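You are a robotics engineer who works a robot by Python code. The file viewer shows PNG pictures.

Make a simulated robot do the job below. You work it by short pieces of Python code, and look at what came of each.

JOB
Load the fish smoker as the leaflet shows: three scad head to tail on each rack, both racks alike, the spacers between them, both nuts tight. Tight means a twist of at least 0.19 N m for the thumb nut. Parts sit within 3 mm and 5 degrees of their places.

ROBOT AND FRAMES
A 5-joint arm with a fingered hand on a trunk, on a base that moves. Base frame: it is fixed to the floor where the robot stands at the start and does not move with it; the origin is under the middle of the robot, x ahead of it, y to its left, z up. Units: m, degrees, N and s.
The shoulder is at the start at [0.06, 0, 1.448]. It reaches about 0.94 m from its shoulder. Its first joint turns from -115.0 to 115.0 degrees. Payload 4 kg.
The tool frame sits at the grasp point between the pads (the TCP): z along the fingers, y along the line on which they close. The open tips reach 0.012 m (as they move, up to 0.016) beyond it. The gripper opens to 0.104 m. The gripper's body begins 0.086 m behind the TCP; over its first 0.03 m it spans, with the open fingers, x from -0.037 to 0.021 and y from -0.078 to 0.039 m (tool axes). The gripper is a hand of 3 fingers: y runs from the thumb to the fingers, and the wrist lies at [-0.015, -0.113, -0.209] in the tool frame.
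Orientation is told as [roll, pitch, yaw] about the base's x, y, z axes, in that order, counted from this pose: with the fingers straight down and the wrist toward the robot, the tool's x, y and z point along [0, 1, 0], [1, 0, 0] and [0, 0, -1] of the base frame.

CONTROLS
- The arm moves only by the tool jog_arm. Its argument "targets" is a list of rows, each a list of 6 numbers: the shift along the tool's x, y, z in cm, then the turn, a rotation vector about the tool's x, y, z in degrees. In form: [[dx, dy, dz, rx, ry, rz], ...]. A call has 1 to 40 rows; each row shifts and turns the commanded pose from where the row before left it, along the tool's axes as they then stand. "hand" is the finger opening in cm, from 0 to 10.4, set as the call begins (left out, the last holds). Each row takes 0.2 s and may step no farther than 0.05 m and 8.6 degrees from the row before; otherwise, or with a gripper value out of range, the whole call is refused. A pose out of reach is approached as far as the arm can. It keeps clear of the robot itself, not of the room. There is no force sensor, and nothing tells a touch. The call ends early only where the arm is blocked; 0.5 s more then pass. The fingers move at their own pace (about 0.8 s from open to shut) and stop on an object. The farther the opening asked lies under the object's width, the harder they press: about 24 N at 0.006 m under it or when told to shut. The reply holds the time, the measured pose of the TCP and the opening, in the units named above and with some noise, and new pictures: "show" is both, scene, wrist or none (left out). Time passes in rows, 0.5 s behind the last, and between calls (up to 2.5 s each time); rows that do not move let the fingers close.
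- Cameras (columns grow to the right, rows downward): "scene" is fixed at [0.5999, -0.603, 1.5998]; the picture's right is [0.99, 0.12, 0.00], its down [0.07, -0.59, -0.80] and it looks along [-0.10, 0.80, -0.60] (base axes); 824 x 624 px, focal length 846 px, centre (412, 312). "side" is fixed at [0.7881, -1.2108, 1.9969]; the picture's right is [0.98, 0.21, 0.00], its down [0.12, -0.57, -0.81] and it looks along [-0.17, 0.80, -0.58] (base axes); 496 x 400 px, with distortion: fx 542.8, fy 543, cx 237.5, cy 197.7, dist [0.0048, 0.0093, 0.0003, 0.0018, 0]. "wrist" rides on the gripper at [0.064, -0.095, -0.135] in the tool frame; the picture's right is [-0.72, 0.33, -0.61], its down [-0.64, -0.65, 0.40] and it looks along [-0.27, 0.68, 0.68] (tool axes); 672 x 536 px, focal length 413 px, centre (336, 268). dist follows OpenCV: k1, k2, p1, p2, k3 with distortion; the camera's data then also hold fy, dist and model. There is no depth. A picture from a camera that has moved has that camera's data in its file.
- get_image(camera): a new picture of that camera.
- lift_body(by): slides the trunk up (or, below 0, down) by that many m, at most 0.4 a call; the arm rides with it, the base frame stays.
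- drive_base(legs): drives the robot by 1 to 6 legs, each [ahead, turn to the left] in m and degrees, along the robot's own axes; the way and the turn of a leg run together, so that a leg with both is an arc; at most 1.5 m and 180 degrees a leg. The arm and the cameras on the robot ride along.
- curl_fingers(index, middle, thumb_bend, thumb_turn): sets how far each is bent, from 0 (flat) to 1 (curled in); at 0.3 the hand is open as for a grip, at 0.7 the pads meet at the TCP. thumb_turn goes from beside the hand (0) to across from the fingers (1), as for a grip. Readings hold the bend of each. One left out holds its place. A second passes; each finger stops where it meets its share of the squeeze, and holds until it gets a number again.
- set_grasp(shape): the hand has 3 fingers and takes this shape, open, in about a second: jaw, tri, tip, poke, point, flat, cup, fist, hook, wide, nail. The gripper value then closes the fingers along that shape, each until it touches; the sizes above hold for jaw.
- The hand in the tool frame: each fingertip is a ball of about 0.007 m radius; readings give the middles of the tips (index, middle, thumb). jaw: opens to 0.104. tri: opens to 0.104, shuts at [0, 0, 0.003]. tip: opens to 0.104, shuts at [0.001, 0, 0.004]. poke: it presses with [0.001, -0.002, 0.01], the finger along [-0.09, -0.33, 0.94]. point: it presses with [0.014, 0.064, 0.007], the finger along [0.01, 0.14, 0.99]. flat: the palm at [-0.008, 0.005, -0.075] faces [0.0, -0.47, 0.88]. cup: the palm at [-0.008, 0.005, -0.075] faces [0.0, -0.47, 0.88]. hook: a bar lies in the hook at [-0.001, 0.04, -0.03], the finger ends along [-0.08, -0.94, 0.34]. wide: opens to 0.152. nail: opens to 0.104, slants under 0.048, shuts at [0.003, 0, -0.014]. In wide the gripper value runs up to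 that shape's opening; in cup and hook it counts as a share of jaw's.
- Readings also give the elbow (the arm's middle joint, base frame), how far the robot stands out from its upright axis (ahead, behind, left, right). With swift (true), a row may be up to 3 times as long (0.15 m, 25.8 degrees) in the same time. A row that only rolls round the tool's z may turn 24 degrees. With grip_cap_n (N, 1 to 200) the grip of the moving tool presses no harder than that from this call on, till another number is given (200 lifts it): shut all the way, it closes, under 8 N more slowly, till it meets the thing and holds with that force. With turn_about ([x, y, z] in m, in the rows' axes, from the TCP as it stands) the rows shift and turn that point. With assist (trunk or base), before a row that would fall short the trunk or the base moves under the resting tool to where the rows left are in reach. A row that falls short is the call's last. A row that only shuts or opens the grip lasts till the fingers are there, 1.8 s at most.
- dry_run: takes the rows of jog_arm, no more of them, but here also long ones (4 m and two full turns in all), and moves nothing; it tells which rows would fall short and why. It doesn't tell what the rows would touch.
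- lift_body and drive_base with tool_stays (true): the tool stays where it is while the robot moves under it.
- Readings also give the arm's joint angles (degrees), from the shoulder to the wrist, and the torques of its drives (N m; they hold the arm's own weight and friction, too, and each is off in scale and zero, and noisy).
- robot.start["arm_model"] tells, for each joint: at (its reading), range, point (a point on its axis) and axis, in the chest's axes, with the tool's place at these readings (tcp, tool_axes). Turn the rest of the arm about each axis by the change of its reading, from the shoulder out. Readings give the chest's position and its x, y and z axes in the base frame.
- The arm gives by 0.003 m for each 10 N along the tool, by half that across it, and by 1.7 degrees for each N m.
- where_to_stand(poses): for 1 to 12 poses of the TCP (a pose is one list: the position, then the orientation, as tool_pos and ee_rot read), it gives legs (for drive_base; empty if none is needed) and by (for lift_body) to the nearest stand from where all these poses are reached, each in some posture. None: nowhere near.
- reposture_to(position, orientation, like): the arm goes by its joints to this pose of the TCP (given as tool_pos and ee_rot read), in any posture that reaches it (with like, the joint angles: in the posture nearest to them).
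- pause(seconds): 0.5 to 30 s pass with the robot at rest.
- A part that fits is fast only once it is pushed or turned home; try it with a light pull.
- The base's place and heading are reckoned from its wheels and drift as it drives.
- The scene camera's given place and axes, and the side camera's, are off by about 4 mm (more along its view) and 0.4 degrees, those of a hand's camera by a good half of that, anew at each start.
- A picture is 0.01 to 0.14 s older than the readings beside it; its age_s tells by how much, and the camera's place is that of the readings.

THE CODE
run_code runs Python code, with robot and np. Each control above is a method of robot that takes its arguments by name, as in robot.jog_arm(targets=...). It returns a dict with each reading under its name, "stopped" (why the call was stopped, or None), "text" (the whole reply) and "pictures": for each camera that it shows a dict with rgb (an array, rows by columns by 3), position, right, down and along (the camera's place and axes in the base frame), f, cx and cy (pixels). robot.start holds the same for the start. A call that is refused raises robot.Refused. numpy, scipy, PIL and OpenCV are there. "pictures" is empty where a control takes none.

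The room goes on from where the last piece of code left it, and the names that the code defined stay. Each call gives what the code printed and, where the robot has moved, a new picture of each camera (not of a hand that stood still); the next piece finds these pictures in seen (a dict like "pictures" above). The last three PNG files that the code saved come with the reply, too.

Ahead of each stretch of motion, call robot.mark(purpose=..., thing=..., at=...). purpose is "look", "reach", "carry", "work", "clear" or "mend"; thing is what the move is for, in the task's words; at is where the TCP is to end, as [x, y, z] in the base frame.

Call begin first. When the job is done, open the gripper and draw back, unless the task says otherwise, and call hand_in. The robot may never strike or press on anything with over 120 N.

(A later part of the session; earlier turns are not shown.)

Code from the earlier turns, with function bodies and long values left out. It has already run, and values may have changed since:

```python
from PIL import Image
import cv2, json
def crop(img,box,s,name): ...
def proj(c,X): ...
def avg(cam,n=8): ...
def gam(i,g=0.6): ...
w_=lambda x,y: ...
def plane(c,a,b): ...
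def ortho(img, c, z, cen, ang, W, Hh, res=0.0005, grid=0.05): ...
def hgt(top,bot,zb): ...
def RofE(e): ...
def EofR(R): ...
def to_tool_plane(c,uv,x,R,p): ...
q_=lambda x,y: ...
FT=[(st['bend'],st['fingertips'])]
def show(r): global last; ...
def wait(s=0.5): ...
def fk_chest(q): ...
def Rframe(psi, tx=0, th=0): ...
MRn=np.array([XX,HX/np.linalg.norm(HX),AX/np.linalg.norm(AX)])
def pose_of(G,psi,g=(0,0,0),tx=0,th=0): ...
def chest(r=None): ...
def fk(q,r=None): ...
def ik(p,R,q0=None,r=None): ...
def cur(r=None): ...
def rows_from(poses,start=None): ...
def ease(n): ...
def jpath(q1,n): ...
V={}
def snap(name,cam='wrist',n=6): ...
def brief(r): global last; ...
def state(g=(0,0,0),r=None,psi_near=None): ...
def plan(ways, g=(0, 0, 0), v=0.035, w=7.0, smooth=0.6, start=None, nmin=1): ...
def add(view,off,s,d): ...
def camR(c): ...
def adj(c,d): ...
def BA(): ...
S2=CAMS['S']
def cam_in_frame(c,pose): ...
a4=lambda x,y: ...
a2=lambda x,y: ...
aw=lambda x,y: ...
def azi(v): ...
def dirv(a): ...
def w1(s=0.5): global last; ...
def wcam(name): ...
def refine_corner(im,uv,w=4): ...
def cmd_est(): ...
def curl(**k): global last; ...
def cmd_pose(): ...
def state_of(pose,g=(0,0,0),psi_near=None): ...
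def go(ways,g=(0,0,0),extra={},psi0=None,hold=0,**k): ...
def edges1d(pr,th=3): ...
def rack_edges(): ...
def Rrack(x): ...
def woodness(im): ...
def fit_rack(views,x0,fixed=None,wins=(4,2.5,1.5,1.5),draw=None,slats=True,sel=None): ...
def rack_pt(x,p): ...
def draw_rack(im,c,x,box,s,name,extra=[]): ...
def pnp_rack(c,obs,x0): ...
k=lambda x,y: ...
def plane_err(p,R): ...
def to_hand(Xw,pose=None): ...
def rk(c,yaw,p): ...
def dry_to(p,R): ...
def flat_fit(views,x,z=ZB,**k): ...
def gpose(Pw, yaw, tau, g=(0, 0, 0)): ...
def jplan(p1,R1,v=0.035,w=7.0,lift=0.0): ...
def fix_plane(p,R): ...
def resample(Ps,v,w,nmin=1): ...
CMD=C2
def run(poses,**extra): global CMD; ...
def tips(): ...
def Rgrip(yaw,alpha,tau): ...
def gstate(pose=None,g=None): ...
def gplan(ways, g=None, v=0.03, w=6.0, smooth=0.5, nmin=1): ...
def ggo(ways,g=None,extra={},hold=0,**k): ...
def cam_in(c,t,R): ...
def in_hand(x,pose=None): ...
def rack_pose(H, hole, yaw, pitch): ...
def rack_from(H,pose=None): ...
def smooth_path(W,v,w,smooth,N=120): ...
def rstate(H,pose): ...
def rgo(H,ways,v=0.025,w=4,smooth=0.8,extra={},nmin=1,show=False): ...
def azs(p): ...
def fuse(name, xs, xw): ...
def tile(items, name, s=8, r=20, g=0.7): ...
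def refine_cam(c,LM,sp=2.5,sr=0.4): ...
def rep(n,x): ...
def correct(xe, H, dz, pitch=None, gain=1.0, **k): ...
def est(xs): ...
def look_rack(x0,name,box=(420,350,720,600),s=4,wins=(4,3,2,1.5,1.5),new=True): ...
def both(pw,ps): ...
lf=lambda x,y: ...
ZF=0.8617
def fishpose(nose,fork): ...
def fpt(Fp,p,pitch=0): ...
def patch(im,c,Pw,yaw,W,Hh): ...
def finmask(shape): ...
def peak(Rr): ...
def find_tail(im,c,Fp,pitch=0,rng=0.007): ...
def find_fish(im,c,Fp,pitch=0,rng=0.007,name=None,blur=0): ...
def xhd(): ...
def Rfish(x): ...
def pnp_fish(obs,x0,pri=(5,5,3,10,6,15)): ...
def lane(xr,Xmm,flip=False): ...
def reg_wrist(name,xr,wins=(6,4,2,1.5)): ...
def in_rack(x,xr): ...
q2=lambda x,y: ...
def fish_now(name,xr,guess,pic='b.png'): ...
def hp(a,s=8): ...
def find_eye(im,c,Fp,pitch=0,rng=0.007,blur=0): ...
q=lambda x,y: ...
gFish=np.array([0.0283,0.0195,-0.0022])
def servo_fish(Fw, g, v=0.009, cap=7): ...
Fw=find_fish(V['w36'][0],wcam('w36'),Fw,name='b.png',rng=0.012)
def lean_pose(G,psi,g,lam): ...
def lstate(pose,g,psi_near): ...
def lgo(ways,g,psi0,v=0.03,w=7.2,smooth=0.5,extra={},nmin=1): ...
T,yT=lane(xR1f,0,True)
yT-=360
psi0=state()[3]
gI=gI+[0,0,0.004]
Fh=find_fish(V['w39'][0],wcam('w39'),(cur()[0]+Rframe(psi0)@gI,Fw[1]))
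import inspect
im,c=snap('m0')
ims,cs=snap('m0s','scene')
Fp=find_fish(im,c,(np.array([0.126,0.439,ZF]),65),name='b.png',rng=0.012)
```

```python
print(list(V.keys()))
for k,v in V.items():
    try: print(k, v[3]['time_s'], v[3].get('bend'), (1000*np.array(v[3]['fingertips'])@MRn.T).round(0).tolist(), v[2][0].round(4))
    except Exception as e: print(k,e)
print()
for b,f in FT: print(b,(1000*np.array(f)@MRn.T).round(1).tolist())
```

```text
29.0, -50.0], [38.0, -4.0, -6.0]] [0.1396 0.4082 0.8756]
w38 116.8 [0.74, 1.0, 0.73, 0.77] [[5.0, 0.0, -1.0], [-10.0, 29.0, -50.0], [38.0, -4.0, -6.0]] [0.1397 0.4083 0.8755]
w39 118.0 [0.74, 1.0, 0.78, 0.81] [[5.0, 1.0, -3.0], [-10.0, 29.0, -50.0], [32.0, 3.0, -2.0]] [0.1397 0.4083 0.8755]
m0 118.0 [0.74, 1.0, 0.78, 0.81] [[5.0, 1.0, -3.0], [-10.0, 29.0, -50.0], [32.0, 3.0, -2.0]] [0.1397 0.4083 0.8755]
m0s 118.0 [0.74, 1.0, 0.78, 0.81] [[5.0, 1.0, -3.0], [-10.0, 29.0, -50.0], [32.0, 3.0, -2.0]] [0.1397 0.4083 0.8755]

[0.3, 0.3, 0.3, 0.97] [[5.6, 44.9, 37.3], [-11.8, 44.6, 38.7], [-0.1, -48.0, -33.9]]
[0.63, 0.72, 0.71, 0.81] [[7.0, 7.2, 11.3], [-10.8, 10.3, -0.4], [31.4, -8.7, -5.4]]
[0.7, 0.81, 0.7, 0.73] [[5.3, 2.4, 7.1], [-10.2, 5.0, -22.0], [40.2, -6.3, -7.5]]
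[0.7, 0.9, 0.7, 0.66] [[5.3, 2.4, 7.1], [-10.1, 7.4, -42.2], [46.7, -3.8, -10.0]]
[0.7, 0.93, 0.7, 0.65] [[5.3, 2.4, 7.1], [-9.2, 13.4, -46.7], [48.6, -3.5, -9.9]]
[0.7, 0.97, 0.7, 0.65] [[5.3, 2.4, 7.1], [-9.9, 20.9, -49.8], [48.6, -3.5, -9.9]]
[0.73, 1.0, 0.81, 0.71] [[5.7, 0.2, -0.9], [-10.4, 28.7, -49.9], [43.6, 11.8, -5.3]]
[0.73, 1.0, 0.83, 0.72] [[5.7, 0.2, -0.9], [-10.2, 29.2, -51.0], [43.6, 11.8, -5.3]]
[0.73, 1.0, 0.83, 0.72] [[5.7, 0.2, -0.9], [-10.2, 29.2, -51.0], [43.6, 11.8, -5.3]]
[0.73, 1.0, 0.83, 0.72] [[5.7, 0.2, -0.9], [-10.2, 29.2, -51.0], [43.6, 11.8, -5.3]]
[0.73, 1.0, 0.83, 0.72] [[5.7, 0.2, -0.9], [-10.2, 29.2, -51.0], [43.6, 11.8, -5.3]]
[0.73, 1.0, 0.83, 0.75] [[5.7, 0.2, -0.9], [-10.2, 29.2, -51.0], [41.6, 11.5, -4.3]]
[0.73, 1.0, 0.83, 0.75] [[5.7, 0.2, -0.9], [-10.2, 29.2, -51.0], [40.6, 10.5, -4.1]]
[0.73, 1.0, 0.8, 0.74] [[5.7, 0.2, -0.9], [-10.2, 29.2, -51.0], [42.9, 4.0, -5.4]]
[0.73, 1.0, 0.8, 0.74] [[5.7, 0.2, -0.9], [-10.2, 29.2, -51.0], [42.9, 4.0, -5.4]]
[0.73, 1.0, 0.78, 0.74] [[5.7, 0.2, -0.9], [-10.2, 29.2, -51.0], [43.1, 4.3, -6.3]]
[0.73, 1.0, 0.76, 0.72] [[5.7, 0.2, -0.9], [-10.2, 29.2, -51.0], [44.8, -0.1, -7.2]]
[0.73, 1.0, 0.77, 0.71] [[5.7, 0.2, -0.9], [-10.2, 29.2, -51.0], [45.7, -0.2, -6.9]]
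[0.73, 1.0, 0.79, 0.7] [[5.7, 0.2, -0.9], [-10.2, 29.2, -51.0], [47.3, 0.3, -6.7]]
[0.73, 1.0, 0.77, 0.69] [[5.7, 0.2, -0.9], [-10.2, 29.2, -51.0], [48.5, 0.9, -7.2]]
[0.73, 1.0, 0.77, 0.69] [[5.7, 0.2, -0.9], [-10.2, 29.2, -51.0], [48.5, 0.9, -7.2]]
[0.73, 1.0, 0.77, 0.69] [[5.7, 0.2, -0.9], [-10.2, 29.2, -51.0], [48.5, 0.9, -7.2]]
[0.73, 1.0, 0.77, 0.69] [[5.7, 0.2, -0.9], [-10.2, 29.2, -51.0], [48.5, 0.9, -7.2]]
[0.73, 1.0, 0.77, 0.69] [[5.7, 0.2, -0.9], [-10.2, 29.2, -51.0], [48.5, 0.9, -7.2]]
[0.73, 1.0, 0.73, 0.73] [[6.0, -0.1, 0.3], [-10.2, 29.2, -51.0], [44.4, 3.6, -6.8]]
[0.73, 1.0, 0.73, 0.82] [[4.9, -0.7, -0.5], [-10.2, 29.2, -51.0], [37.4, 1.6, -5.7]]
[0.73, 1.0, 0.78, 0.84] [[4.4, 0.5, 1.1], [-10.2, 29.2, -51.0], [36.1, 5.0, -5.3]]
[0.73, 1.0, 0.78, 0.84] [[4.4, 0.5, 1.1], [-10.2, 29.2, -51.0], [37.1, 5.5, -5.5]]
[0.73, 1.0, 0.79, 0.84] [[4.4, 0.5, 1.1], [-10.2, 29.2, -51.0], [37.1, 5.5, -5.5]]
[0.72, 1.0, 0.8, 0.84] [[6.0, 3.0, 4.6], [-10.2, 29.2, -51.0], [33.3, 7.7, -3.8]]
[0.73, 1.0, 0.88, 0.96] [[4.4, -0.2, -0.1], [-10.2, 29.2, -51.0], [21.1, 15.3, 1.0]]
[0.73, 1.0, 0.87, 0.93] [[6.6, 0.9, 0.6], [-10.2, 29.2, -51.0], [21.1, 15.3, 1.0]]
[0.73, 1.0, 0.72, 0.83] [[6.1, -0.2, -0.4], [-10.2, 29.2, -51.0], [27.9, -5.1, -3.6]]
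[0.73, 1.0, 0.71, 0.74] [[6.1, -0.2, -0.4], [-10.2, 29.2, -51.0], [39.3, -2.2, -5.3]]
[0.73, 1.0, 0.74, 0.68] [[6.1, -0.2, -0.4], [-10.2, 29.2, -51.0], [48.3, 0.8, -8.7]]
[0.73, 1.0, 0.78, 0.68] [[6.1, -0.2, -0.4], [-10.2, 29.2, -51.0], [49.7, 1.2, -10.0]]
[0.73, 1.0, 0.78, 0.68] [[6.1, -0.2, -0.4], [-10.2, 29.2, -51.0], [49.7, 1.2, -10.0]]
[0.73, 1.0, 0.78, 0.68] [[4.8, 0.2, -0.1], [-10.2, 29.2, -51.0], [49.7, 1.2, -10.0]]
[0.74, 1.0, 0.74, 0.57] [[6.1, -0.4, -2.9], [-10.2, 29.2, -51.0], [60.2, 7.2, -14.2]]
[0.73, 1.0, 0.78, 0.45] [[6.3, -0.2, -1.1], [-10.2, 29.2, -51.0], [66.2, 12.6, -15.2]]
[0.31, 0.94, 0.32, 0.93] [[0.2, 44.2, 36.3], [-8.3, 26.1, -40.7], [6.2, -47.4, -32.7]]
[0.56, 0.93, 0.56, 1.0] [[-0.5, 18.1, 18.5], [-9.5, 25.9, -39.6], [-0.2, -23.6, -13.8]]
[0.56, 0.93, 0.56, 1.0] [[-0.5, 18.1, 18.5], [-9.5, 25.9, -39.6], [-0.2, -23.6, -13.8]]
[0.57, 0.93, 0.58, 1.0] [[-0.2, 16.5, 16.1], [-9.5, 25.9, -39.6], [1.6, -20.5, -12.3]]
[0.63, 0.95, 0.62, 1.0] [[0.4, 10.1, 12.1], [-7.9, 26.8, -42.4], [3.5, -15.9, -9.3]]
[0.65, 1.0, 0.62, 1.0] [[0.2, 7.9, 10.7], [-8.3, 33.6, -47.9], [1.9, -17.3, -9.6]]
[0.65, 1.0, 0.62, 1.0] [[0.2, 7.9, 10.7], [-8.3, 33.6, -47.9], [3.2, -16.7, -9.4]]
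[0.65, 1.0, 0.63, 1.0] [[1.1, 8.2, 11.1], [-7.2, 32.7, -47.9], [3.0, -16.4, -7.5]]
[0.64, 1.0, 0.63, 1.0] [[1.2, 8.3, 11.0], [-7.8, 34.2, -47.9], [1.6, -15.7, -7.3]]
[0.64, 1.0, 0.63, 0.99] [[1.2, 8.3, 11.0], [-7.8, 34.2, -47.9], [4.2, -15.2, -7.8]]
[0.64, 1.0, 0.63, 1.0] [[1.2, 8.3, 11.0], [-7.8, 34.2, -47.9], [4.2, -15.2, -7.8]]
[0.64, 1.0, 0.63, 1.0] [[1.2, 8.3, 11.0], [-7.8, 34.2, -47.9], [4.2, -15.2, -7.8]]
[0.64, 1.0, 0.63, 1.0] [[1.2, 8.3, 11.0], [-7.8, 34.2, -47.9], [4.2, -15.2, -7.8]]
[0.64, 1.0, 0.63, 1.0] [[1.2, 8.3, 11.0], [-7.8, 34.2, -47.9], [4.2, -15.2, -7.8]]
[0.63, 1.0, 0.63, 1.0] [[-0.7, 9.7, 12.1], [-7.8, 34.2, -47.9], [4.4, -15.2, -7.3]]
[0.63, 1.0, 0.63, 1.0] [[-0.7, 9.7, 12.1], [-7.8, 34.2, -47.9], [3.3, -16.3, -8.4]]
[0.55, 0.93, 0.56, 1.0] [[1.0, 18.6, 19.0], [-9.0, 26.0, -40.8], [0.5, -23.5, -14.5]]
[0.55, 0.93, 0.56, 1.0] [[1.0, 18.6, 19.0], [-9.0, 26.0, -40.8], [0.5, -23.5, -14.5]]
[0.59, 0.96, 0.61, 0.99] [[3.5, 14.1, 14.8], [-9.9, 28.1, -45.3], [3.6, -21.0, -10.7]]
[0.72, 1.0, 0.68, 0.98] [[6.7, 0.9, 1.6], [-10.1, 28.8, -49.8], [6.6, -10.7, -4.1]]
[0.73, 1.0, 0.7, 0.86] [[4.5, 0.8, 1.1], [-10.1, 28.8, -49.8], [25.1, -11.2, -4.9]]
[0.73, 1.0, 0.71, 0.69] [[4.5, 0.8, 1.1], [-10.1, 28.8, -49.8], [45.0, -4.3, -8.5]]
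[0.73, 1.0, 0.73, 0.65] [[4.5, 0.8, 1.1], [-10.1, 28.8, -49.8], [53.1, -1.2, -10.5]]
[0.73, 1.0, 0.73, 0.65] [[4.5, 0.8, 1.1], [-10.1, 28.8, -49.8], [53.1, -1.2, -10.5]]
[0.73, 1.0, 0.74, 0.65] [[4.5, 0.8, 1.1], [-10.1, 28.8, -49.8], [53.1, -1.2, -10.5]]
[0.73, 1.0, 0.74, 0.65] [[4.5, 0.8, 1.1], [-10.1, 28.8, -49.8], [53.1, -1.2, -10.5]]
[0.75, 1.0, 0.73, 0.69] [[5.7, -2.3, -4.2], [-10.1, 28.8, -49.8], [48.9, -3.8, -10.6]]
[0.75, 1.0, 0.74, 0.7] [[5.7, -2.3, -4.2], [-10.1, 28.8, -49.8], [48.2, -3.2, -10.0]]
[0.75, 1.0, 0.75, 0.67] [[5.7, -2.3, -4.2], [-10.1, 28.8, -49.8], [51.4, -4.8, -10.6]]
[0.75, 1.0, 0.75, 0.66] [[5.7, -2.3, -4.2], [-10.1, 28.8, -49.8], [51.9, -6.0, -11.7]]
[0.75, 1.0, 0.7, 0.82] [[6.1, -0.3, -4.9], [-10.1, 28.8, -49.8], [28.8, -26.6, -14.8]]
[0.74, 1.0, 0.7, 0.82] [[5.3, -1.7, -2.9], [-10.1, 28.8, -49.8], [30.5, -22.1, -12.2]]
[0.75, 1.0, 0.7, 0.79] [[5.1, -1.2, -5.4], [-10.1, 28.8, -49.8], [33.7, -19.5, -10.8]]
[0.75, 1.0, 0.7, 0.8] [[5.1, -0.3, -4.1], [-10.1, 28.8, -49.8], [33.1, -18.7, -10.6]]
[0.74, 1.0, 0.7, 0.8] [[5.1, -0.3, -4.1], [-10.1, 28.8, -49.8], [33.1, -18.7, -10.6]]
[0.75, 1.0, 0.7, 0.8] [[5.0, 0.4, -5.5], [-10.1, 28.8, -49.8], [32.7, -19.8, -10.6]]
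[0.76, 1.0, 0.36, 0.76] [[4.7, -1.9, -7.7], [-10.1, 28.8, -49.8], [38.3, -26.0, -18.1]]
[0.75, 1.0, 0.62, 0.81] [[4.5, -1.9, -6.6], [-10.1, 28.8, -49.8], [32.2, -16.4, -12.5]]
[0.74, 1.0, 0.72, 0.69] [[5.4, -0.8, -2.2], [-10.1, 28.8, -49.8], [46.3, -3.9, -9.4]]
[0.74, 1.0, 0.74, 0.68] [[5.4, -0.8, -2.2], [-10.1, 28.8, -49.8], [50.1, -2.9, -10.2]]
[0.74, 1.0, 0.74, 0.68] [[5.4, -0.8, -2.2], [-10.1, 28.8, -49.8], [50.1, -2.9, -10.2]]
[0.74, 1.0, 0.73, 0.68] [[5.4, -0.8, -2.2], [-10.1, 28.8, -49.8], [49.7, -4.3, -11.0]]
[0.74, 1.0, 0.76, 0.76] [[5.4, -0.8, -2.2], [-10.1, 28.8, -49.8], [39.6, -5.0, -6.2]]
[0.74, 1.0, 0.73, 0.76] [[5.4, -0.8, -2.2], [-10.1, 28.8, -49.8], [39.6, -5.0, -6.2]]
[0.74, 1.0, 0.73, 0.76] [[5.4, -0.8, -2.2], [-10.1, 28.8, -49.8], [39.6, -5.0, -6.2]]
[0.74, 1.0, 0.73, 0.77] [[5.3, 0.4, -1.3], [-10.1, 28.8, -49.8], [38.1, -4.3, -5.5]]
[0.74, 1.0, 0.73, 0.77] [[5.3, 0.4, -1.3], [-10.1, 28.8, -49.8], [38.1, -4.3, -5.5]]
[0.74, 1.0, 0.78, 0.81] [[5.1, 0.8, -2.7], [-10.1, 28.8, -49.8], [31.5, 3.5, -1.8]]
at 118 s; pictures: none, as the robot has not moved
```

```python
ks=[k for k in V if k.startswith('w')]
for k in ks[-16:]:
    v=V[k]; print(k, v[3]['time_s'], (1000*np.array(v[3]['fingertips'])@MRn.T).round(0)[[0,2]].tolist(), v[2][0].round(4))
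print([k for k in V if k.startswith('s')][-12:])
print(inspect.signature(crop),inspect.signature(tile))
```

```text
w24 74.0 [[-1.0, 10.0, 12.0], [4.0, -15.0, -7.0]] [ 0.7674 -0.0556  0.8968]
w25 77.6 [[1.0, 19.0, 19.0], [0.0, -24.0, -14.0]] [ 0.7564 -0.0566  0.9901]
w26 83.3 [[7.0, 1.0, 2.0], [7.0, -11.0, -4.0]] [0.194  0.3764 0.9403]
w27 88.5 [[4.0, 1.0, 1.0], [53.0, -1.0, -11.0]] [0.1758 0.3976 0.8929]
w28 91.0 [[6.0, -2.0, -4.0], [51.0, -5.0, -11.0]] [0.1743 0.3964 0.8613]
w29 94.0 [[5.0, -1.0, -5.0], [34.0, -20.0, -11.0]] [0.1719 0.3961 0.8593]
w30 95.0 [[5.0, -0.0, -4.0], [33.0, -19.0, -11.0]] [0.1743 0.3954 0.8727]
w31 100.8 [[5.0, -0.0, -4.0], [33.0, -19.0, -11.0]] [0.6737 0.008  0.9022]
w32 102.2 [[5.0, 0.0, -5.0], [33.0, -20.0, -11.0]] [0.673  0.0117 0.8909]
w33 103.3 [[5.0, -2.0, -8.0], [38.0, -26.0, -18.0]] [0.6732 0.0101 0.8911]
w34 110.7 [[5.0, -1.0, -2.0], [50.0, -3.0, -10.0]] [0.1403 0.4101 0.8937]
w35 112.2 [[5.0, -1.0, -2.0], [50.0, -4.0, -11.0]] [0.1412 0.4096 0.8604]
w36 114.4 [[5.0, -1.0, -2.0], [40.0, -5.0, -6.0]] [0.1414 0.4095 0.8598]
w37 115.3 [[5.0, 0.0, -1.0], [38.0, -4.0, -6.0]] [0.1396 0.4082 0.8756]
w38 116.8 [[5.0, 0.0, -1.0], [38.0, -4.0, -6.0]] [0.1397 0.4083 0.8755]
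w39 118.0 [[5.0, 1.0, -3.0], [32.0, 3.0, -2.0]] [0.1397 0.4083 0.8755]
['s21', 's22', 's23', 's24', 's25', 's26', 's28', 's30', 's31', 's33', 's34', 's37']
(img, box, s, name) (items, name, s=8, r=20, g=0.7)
at 118 s; pictures: none, as the robot has not moved
```

```python
def mosaic(keys,box,s,name,cols=2,g=.7):
    ims=[]
    for k in keys:
        b=box[k] if isinstance(box,dict) else box
        im=Image.fromarray(np.uint8(gam(V[k][0],g))).crop(b); ims.append(im.resize((int(im.width*s),int(im.height*s)),Image.LANCZOS))
    W,H=ims[0].size; rows=(len(ims)+cols-1)//cols; o=Image.new('RGB',(W*cols,H*rows))
    for i,im in enumerate(ims): o.paste(im,((i%cols)*W,(i//cols)*H))
    o.save(name)
mosaic(['w28','w30','w35','w37'],(190,190,400,400),3.3,'a.png')
bx={}
for k in ('s28','s30','s31','s33','s34','s37'):
    u,v=proj(S2,V[k][2][0]); bx[k]=(int(u-55),int(v-60),int(u+55),int(v+40))
mosaic(list(bx),bx,4.5,'b.png',3)
```

```text
at 118 s; pictures: a.png, b.png
```

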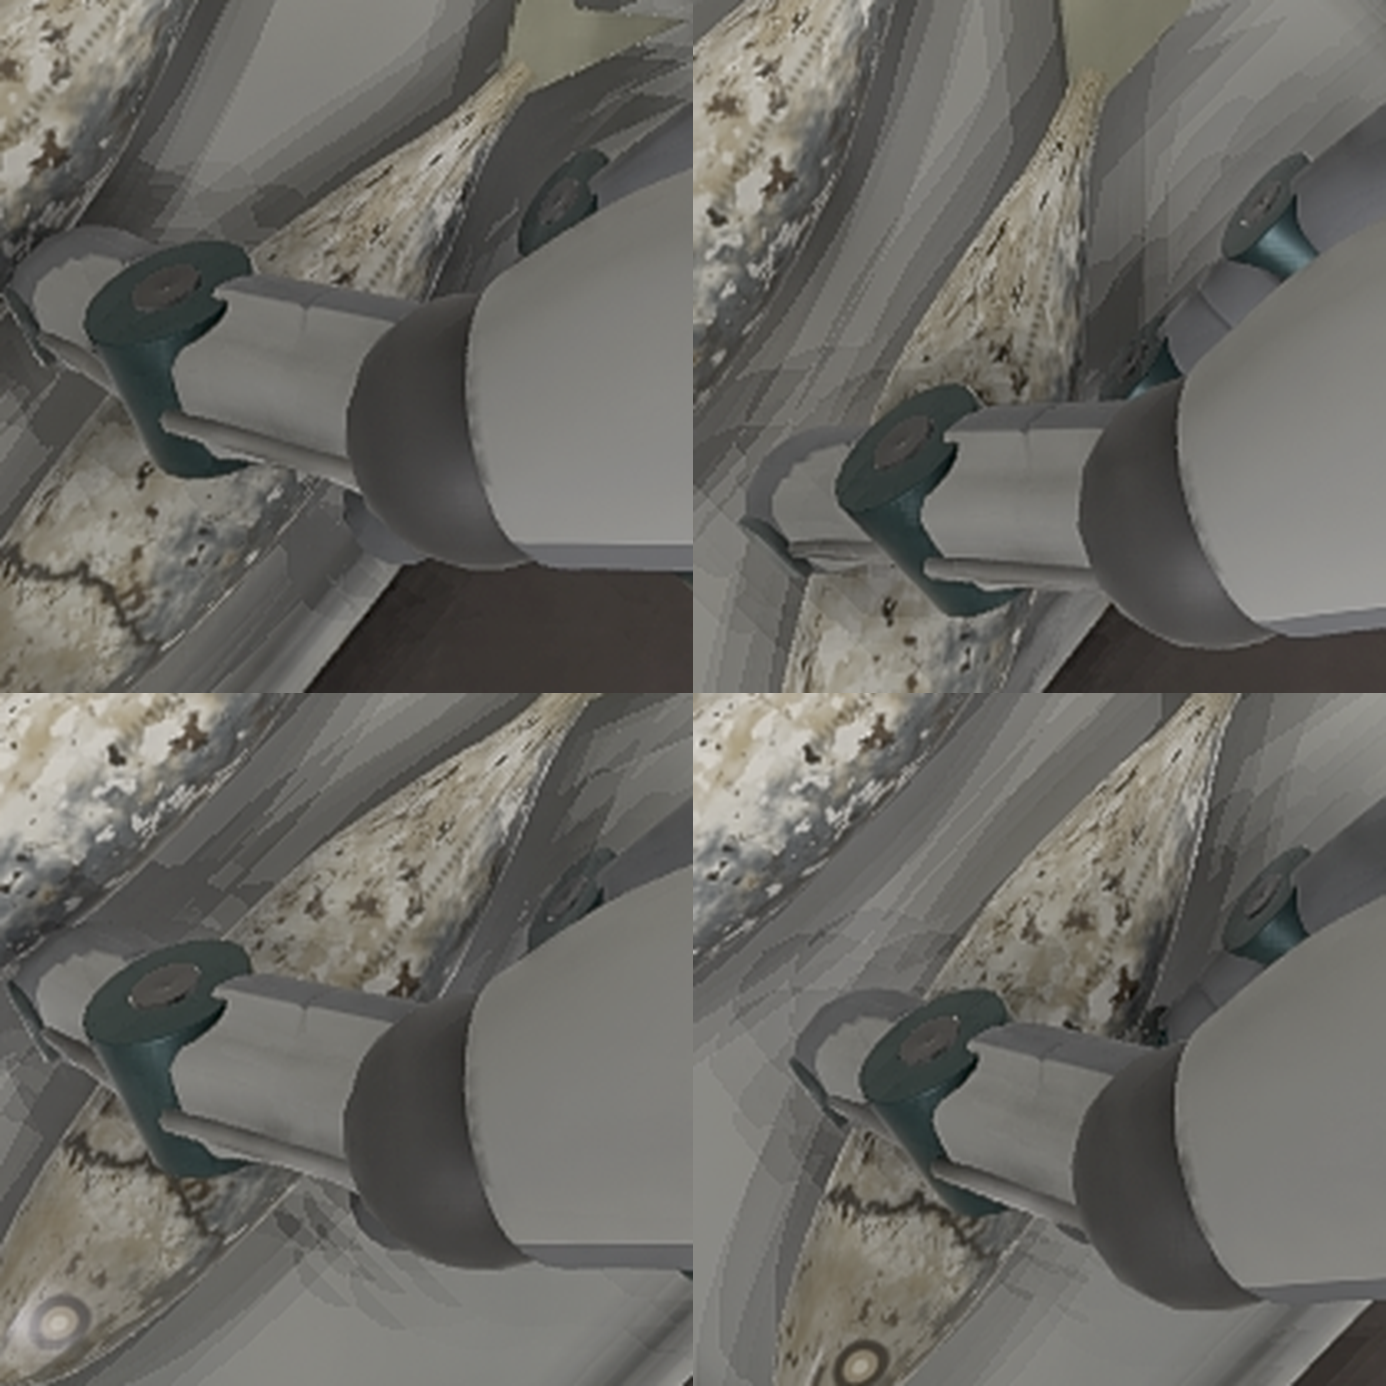

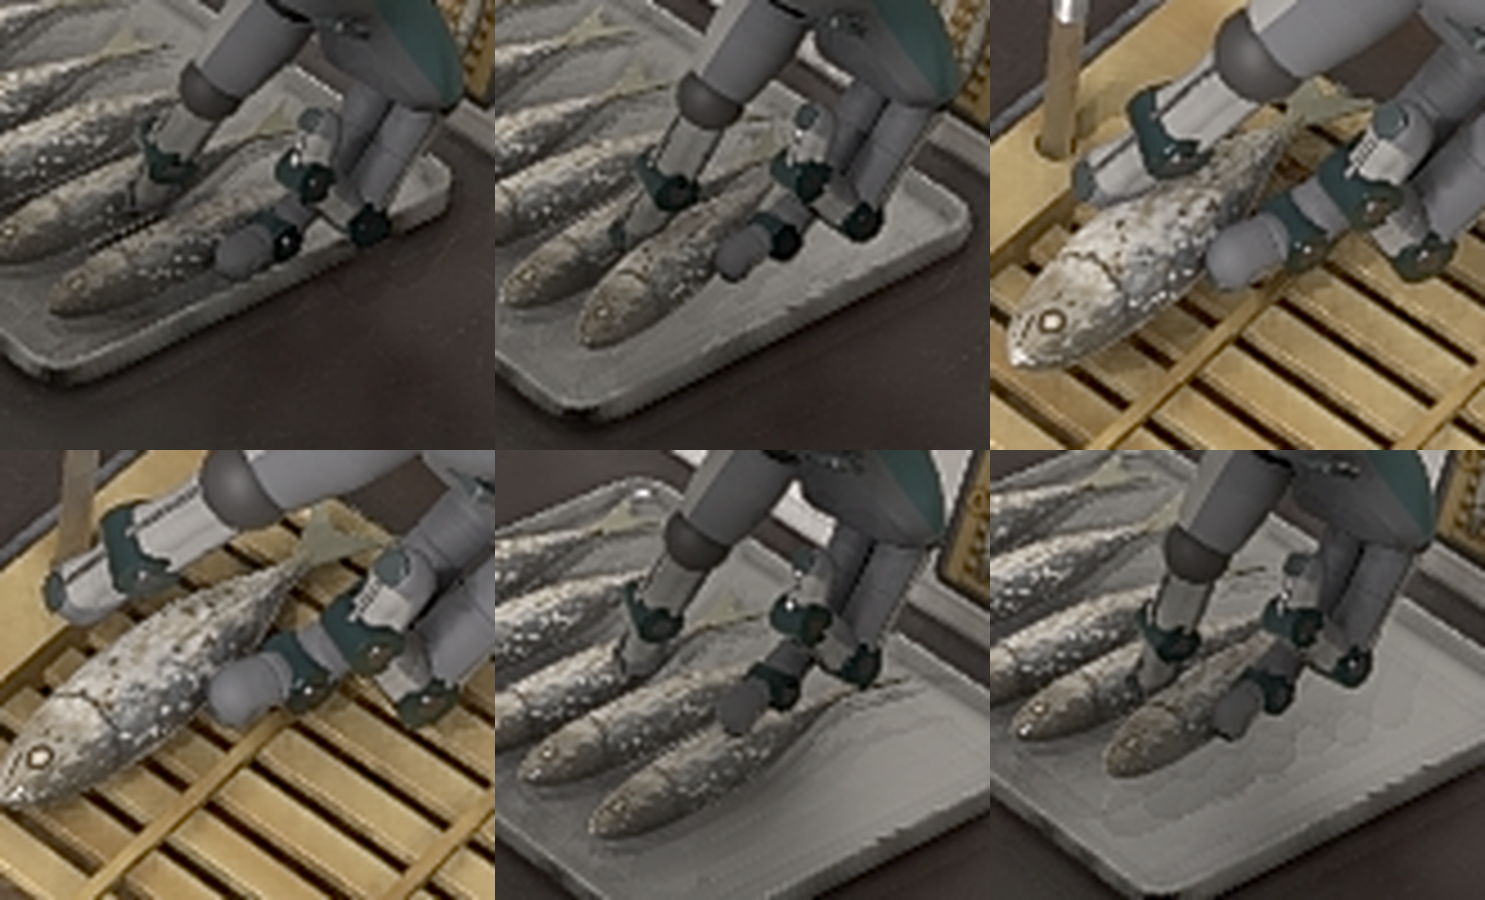

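```python
gFish=np.array([0.0290,0.0170,-0.0022])
F2=(Fp[0].copy(),61.5)
robot.mark(purpose='mend',thing='scad 2 (slipped back onto the tray)',at=[float(v) for v in pose_of(F2[0],F2[1],gFish)[0]])
curl(thumb_bend=0.70,thumb_turn=0.59)
if xhd()[2][0]<0.048: w1(0.5)
```

```text
curl {'thumb_bend': 0.7, 'thumb_turn': 0.59} 
 119.3 [0.74, 1.0, 0.71, 0.78] [[5.1, 0.8, -2.7], [-10.1, 28.8, -49.8], [33.5, -7.9, -6.2]] 0.0158 None
119.8 [0.74, 1.0, 0.7, 0.78] [[5.1, 0.8, -2.7], [-10.1, 28.8, -49.8], [33.5, -7.9, -6.2]] 0.0159
at 120 s; pictures: scene, wrist, side
```

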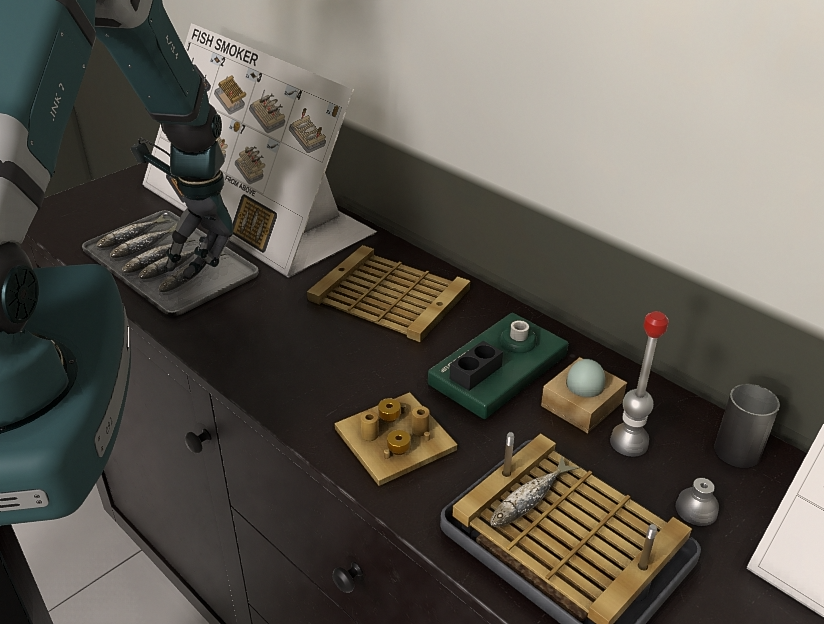

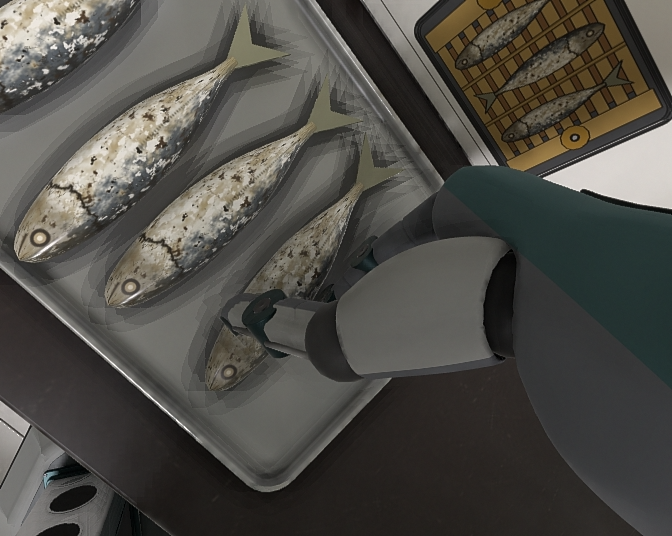

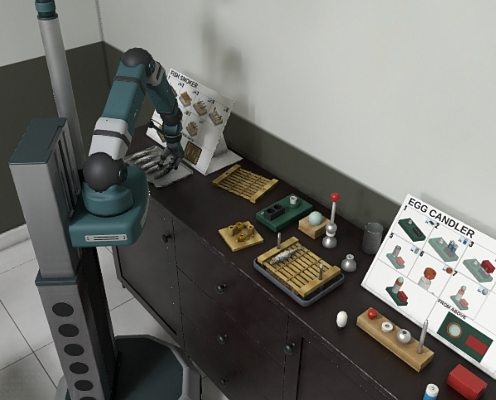

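```python
s=state_of(CMD,gFish,61.5); m=state(gFish,psi_near=61.5); print(s.round(4),m.round(4))
t=s[:4].copy(); t[:2]+=F2[0][:2]-m[:2]; t[3]=F2[1]; t[2]+=0.001
go([t],g=gFish,v=0.009,extra=dict(grip_cap_n=200))
curl(thumb_bend=0.70,thumb_turn=0.59)
if xhd()[2][0]<0.048: w1(0.5)
```

```text
[ 0.1246  0.4366  0.8783 60.3     0.      0.    ] [ 0.1229  0.4374  0.8777 60.3602 -0.0005 -0.0799]
t 120.4 stopped None pos [0.1448, 0.4109, 0.8763] rot [-0.1, 37.0, 61.3] q [-72.5, 49.1, 0.0, 96.5, 0.0, 34.5, 26.9] tq [-0.06, -13.95, -0.62, -5.98, 0.04, -0.14, -0.04]
  bend [0.74, 1.0, 0.71, 0.71] xhd [[5.1, 0.8, -2.7], [-10.1, 28.8, -49.8], [41.6, -6.3, -8.5]]
  state [ 0.1275  0.4397  0.8785 61.3602 -0.0005 -0.0799] want [ 0.128   0.4398  0.8793 61.5     0.      0.    ]
curl {'thumb_bend': 0.7, 'thumb_turn': 0.59} 
 121.3 [0.74, 1.0, 0.73, 0.68] [[5.1, 0.8, -2.7], [-10.1, 28.8, -49.8], [50.2, -1.7, -10.7]] 0.0306 None
at 121 s; pictures: scene, wrist, side
```

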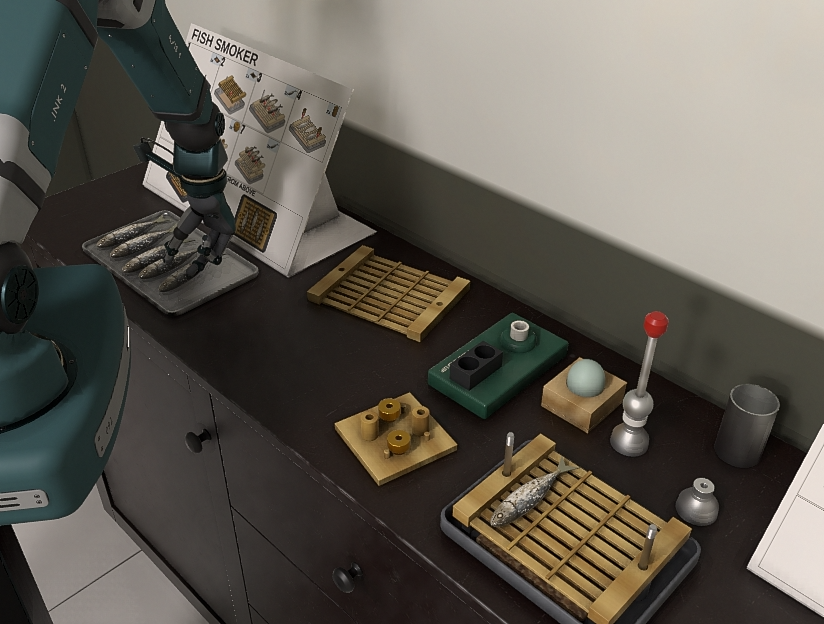

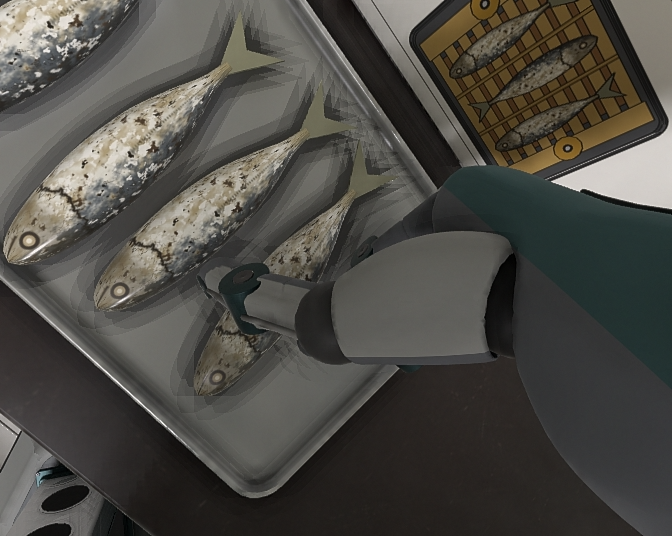

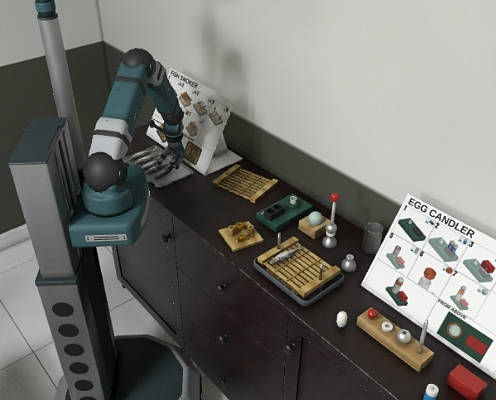

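```python
im,c=snap('w40'); Fp=find_fish(im,c,Fp,rng=0.004); print('in hand',(to_hand(Fp[0])*1000).round(1))
servo_fish((Fp[0],61.5),gFish,cap=10)
im,c=snap('w41'); Fq=find_fish(im,c,Fp,rng=0.005); e=to_hand(Fq[0])-gFish; print('in hand',(to_hand(Fq[0])*1000).round(1),'moved',((Fq[0]-Fp[0])*1000).round(1))
if np.abs(e[:2]).max()<0.004:
    curl(thumb_bend=0.72,thumb_turn=0.77)
    w1(0.5)
    im,c=snap('w42'); Fq=find_fish(im,c,(Fq[0],Fq[1]+6),rng=0.012,name='b.png'); print('in hand',(to_hand(Fq[0])*1000).round(1))
```

```text
fish [0.1269 0.4394 0.8617] 64.05 scores 0.76 0.88 len 106.1 of 105.9
in hand [29.3 16.3 14.5]
t 122.4 stopped None pos [0.1452, 0.4106, 0.8595] rot [-0.1, 37.0, 61.3] q [-72.4, 51.2, 0.0, 96.1, 0.0, 32.8, 26.8] tq [0.51, -14.95, -0.45, -5.82, -0.02, -0.14, -0.05]
  bend [0.74, 1.0, 0.74, 0.68] xhd [[5.1, 0.8, -2.7], [-10.1, 28.8, -49.8], [50.2, -1.7, -10.7]]
  state [ 0.1279  0.4394  0.8617 61.3602 -0.0005 -0.0799] want [ 0.1274  0.4394  0.8617 61.6398  0.      0.    ]
fish [0.127  0.4392 0.8617] 64.23 scores 0.75 0.89 len 106.2 of 105.9
in hand [29.7 16.4 -2.2] moved [ 0.1 -0.2  0. ]
curl {'thumb_bend': 0.72, 'thumb_turn': 0.77} 
 123.7 [0.73, 1.0, 0.7, 0.79] [[5.2, 1.0, -1.3], [-10.1, 28.8, -49.8], [36.4, -12.8, -9.8]] 0.0199 None
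124.2 [0.73, 1.0, 0.7, 0.79] [[5.2, 1.0, -1.3], [-10.1, 28.8, -49.8], [36.4, -12.8, -9.8]] 0.0201
fish [0.1233 0.4385 0.8617] 85.51 scores 0.24 0.51 len 103.8 of 105.9
in hand [32.5 14.4 -1. ]
at 124 s; pictures: scene, wrist, side, b.png
```

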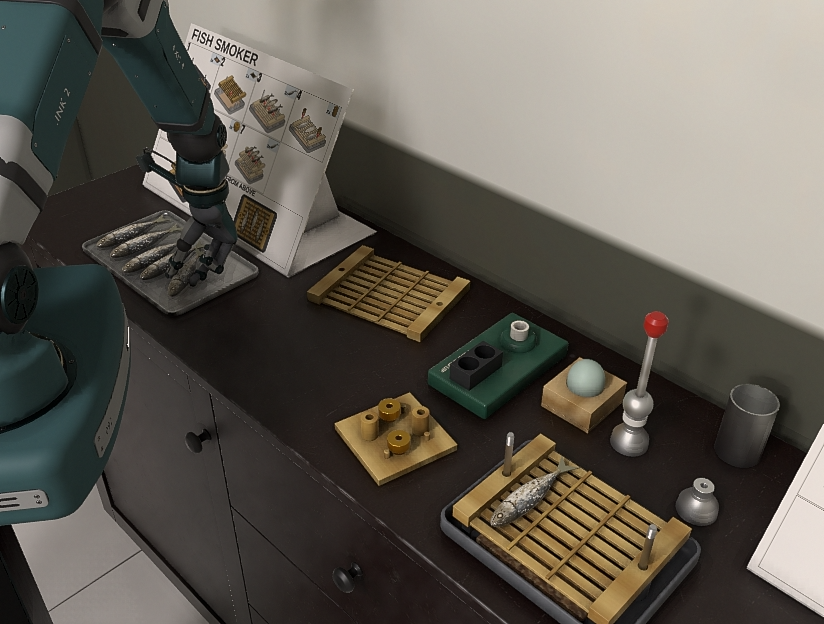

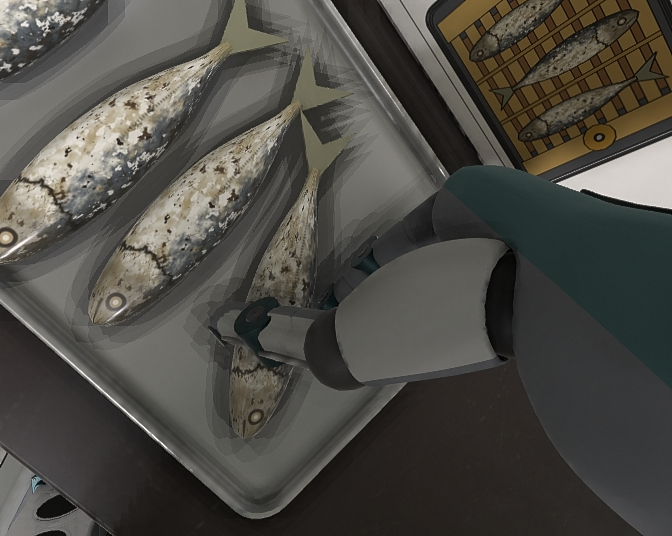

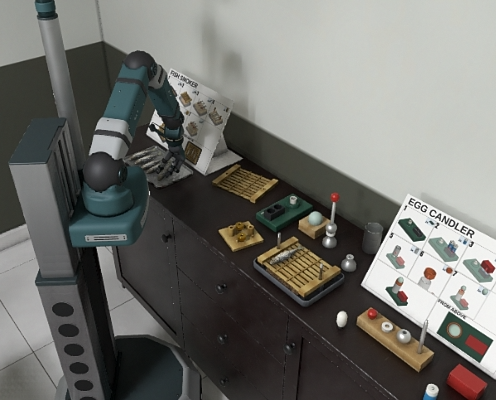

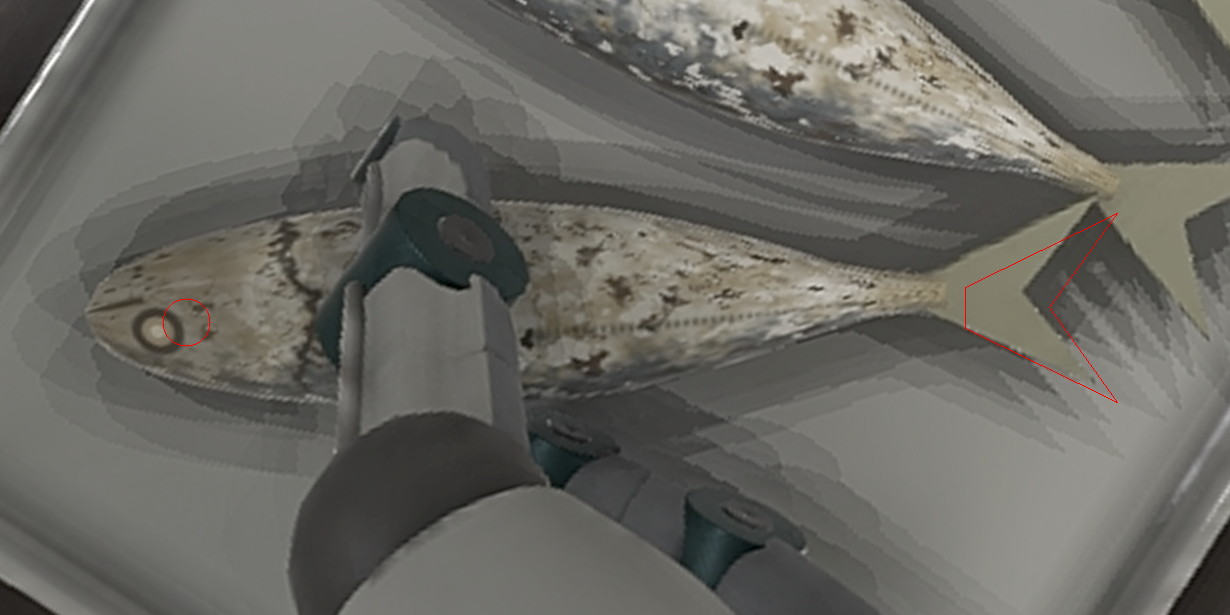

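```python
Fq=find_fish(V['w42'][0],V['w42'][1],(Fq[0]-0.0035*dirv(86),87),rng=0.004); g0=to_hand(Fq[0]); print('in hand',(g0*1000).round(1))
robot.mark(purpose='carry',thing='scad 2 to the middle lane of the lower rack',at=[0.715,0.01,0.892])
s=state_of(CMD,(0,0,0),61)
go([[s[0]+0.002,s[1]-0.001,s[2]+0.02,s[3]-4]],v=0.009)
im,c=snap('w43'); snap('s43','scene')
p,R=cur(); F=R@MRn.T
for dz in (0,0.002,0.004,0.006):
    Fz=find_fish(im,c,(p+F@(g0+[0,0,dz]),Fq[1]-4),rng=0.004,name='b.png' if dz==0.002 else None); print(dz,(to_hand(Fz[0])*1000).round(1))
```

```text
fish [0.1225 0.435  0.8617] 87.32 scores 0.75 0.85 len 106.0 of 105.9
in hand [31.6 11.  -1. ]
t 125.1 stopped None pos [0.1483, 0.409, 0.8793] rot [0.0, 37.0, 57.6] q [-72.0, 48.3, 0.0, 97.7, 0.0, 34.0, 30.1] tq [0.69, -14.45, -0.29, -6.42, 0.0, 0.01, -0.07]
  bend [0.73, 1.0, 0.7, 0.79] xhd [[5.0, 0.5, 1.5], [-10.1, 28.8, -49.8], [35.1, -11.4, -8.2]]
  state [ 0.1483  0.409   0.8793 57.6    -0.0005  0.    ] want [ 0.1468  0.4096  0.8795 57.6398  0.      0.    ]
fish [0.1275 0.4369 0.8803] 82.86 scores 0.69 0.88 len 104.6 of 105.9
0 [32.5 12.4 -1. ]
fish [0.1279 0.4367 0.8783] 82.86 scores 0.7 0.88 len 105.9 of 105.9
0.002 [32.1 12.4  1. ]
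fish [0.1282 0.4365 0.8763] 82.87 scores 0.71 0.88 len 107.1 of 105.9
0.004 [31.7 12.5  3. ]
fish [0.1286 0.4363 0.8743] 82.88 scores 0.72 0.88 len 108.3 of 105.9
0.006 [31.3 12.5  5. ]
at 125 s; pictures: scene, wrist, side, b.png
```

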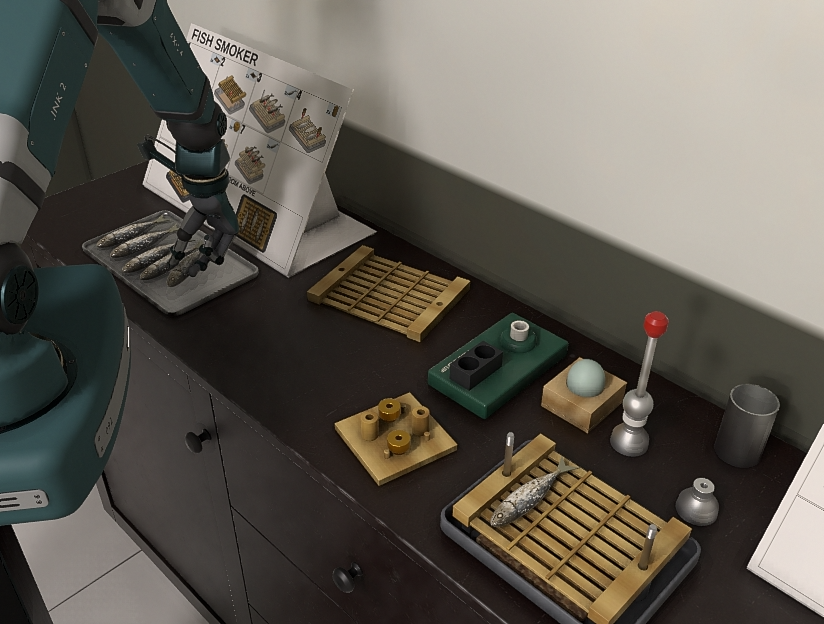

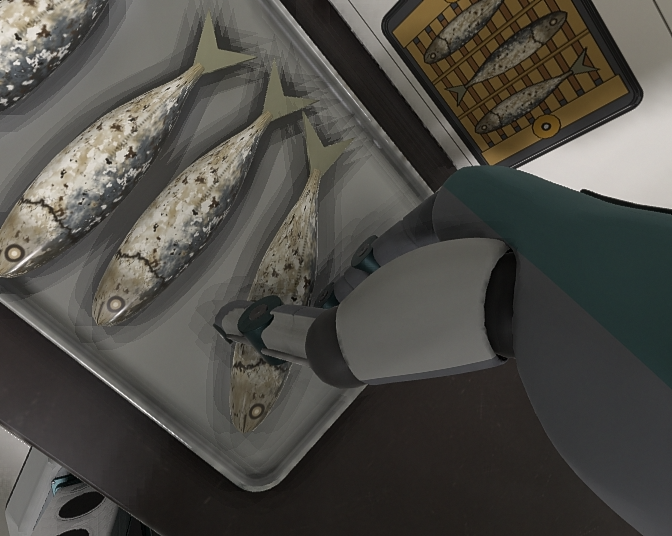

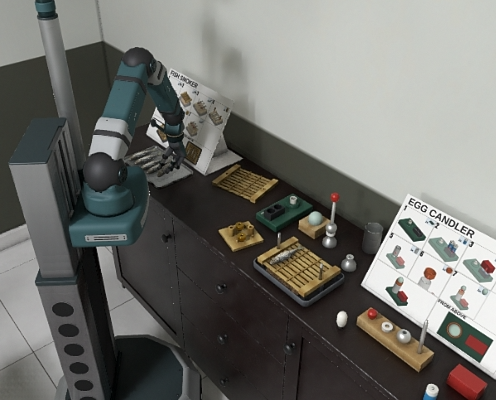

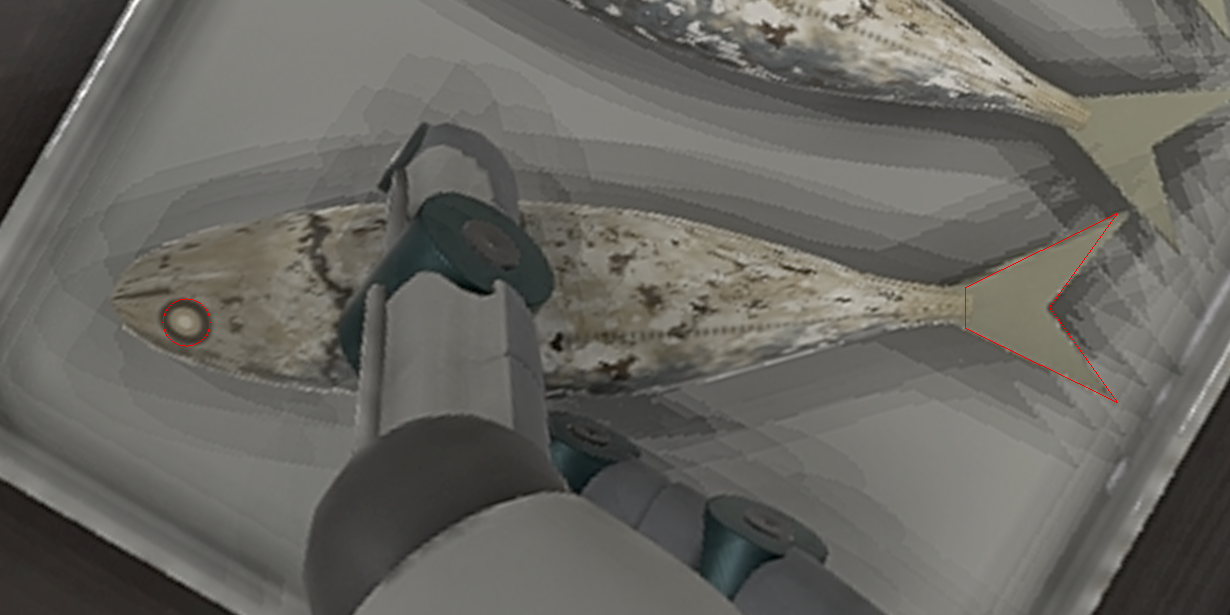

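```python
gI=np.array([0.0321,0.0124,0.001]); yI=25.3
def hand_pts(key,pts,box=60,s=9):
    im,c,(p,R),l=V[key]; c=S2 if key.startswith('s') else c; F=R@MRn.T
    u,v=proj(c,p+F@np.array([0,0.02,-0.01])); b=(int(u-box),int(v-box*0.7),int(u+box),int(v+box*0.7))
    o=np.array(Image.fromarray(np.uint8(gam(im,.6))).crop(b).resize((int((b[2]-b[0])*s),int((b[3]-b[1])*s)),Image.LANCZOS))
    for q,r in pts:
        P=p+F@(np.array(q)*1e-3); uv=(np.array(proj(c,P))+0.5-b[:2])*s; rr=r*1e-3*846/np.linalg.norm(P-np.array([0.6,-0.603,1.6]))*s
        cv2.circle(o,(int(uv[0]),int(uv[1])),int(rr),(255,0,0),1)
    return o
pts=[((5,0,-3),7),((-10,29,-50),7),((-11,45,-13),9),((5,20,-3),8),((-11,22,-30),8)]
o=[hand_pts(k,pts,45,7.5) for k in ('s31','s33','s43','s37')]
h=min(x.shape[0] for x in o); w=min(x.shape[1] for x in o); o=[x[:h,:w] for x in o]
Image.fromarray(np.vstack([np.hstack(o[:2]),np.hstack(o[2:])])).save('a.png')
```

```text
at 125 s; pictures: a.png
```

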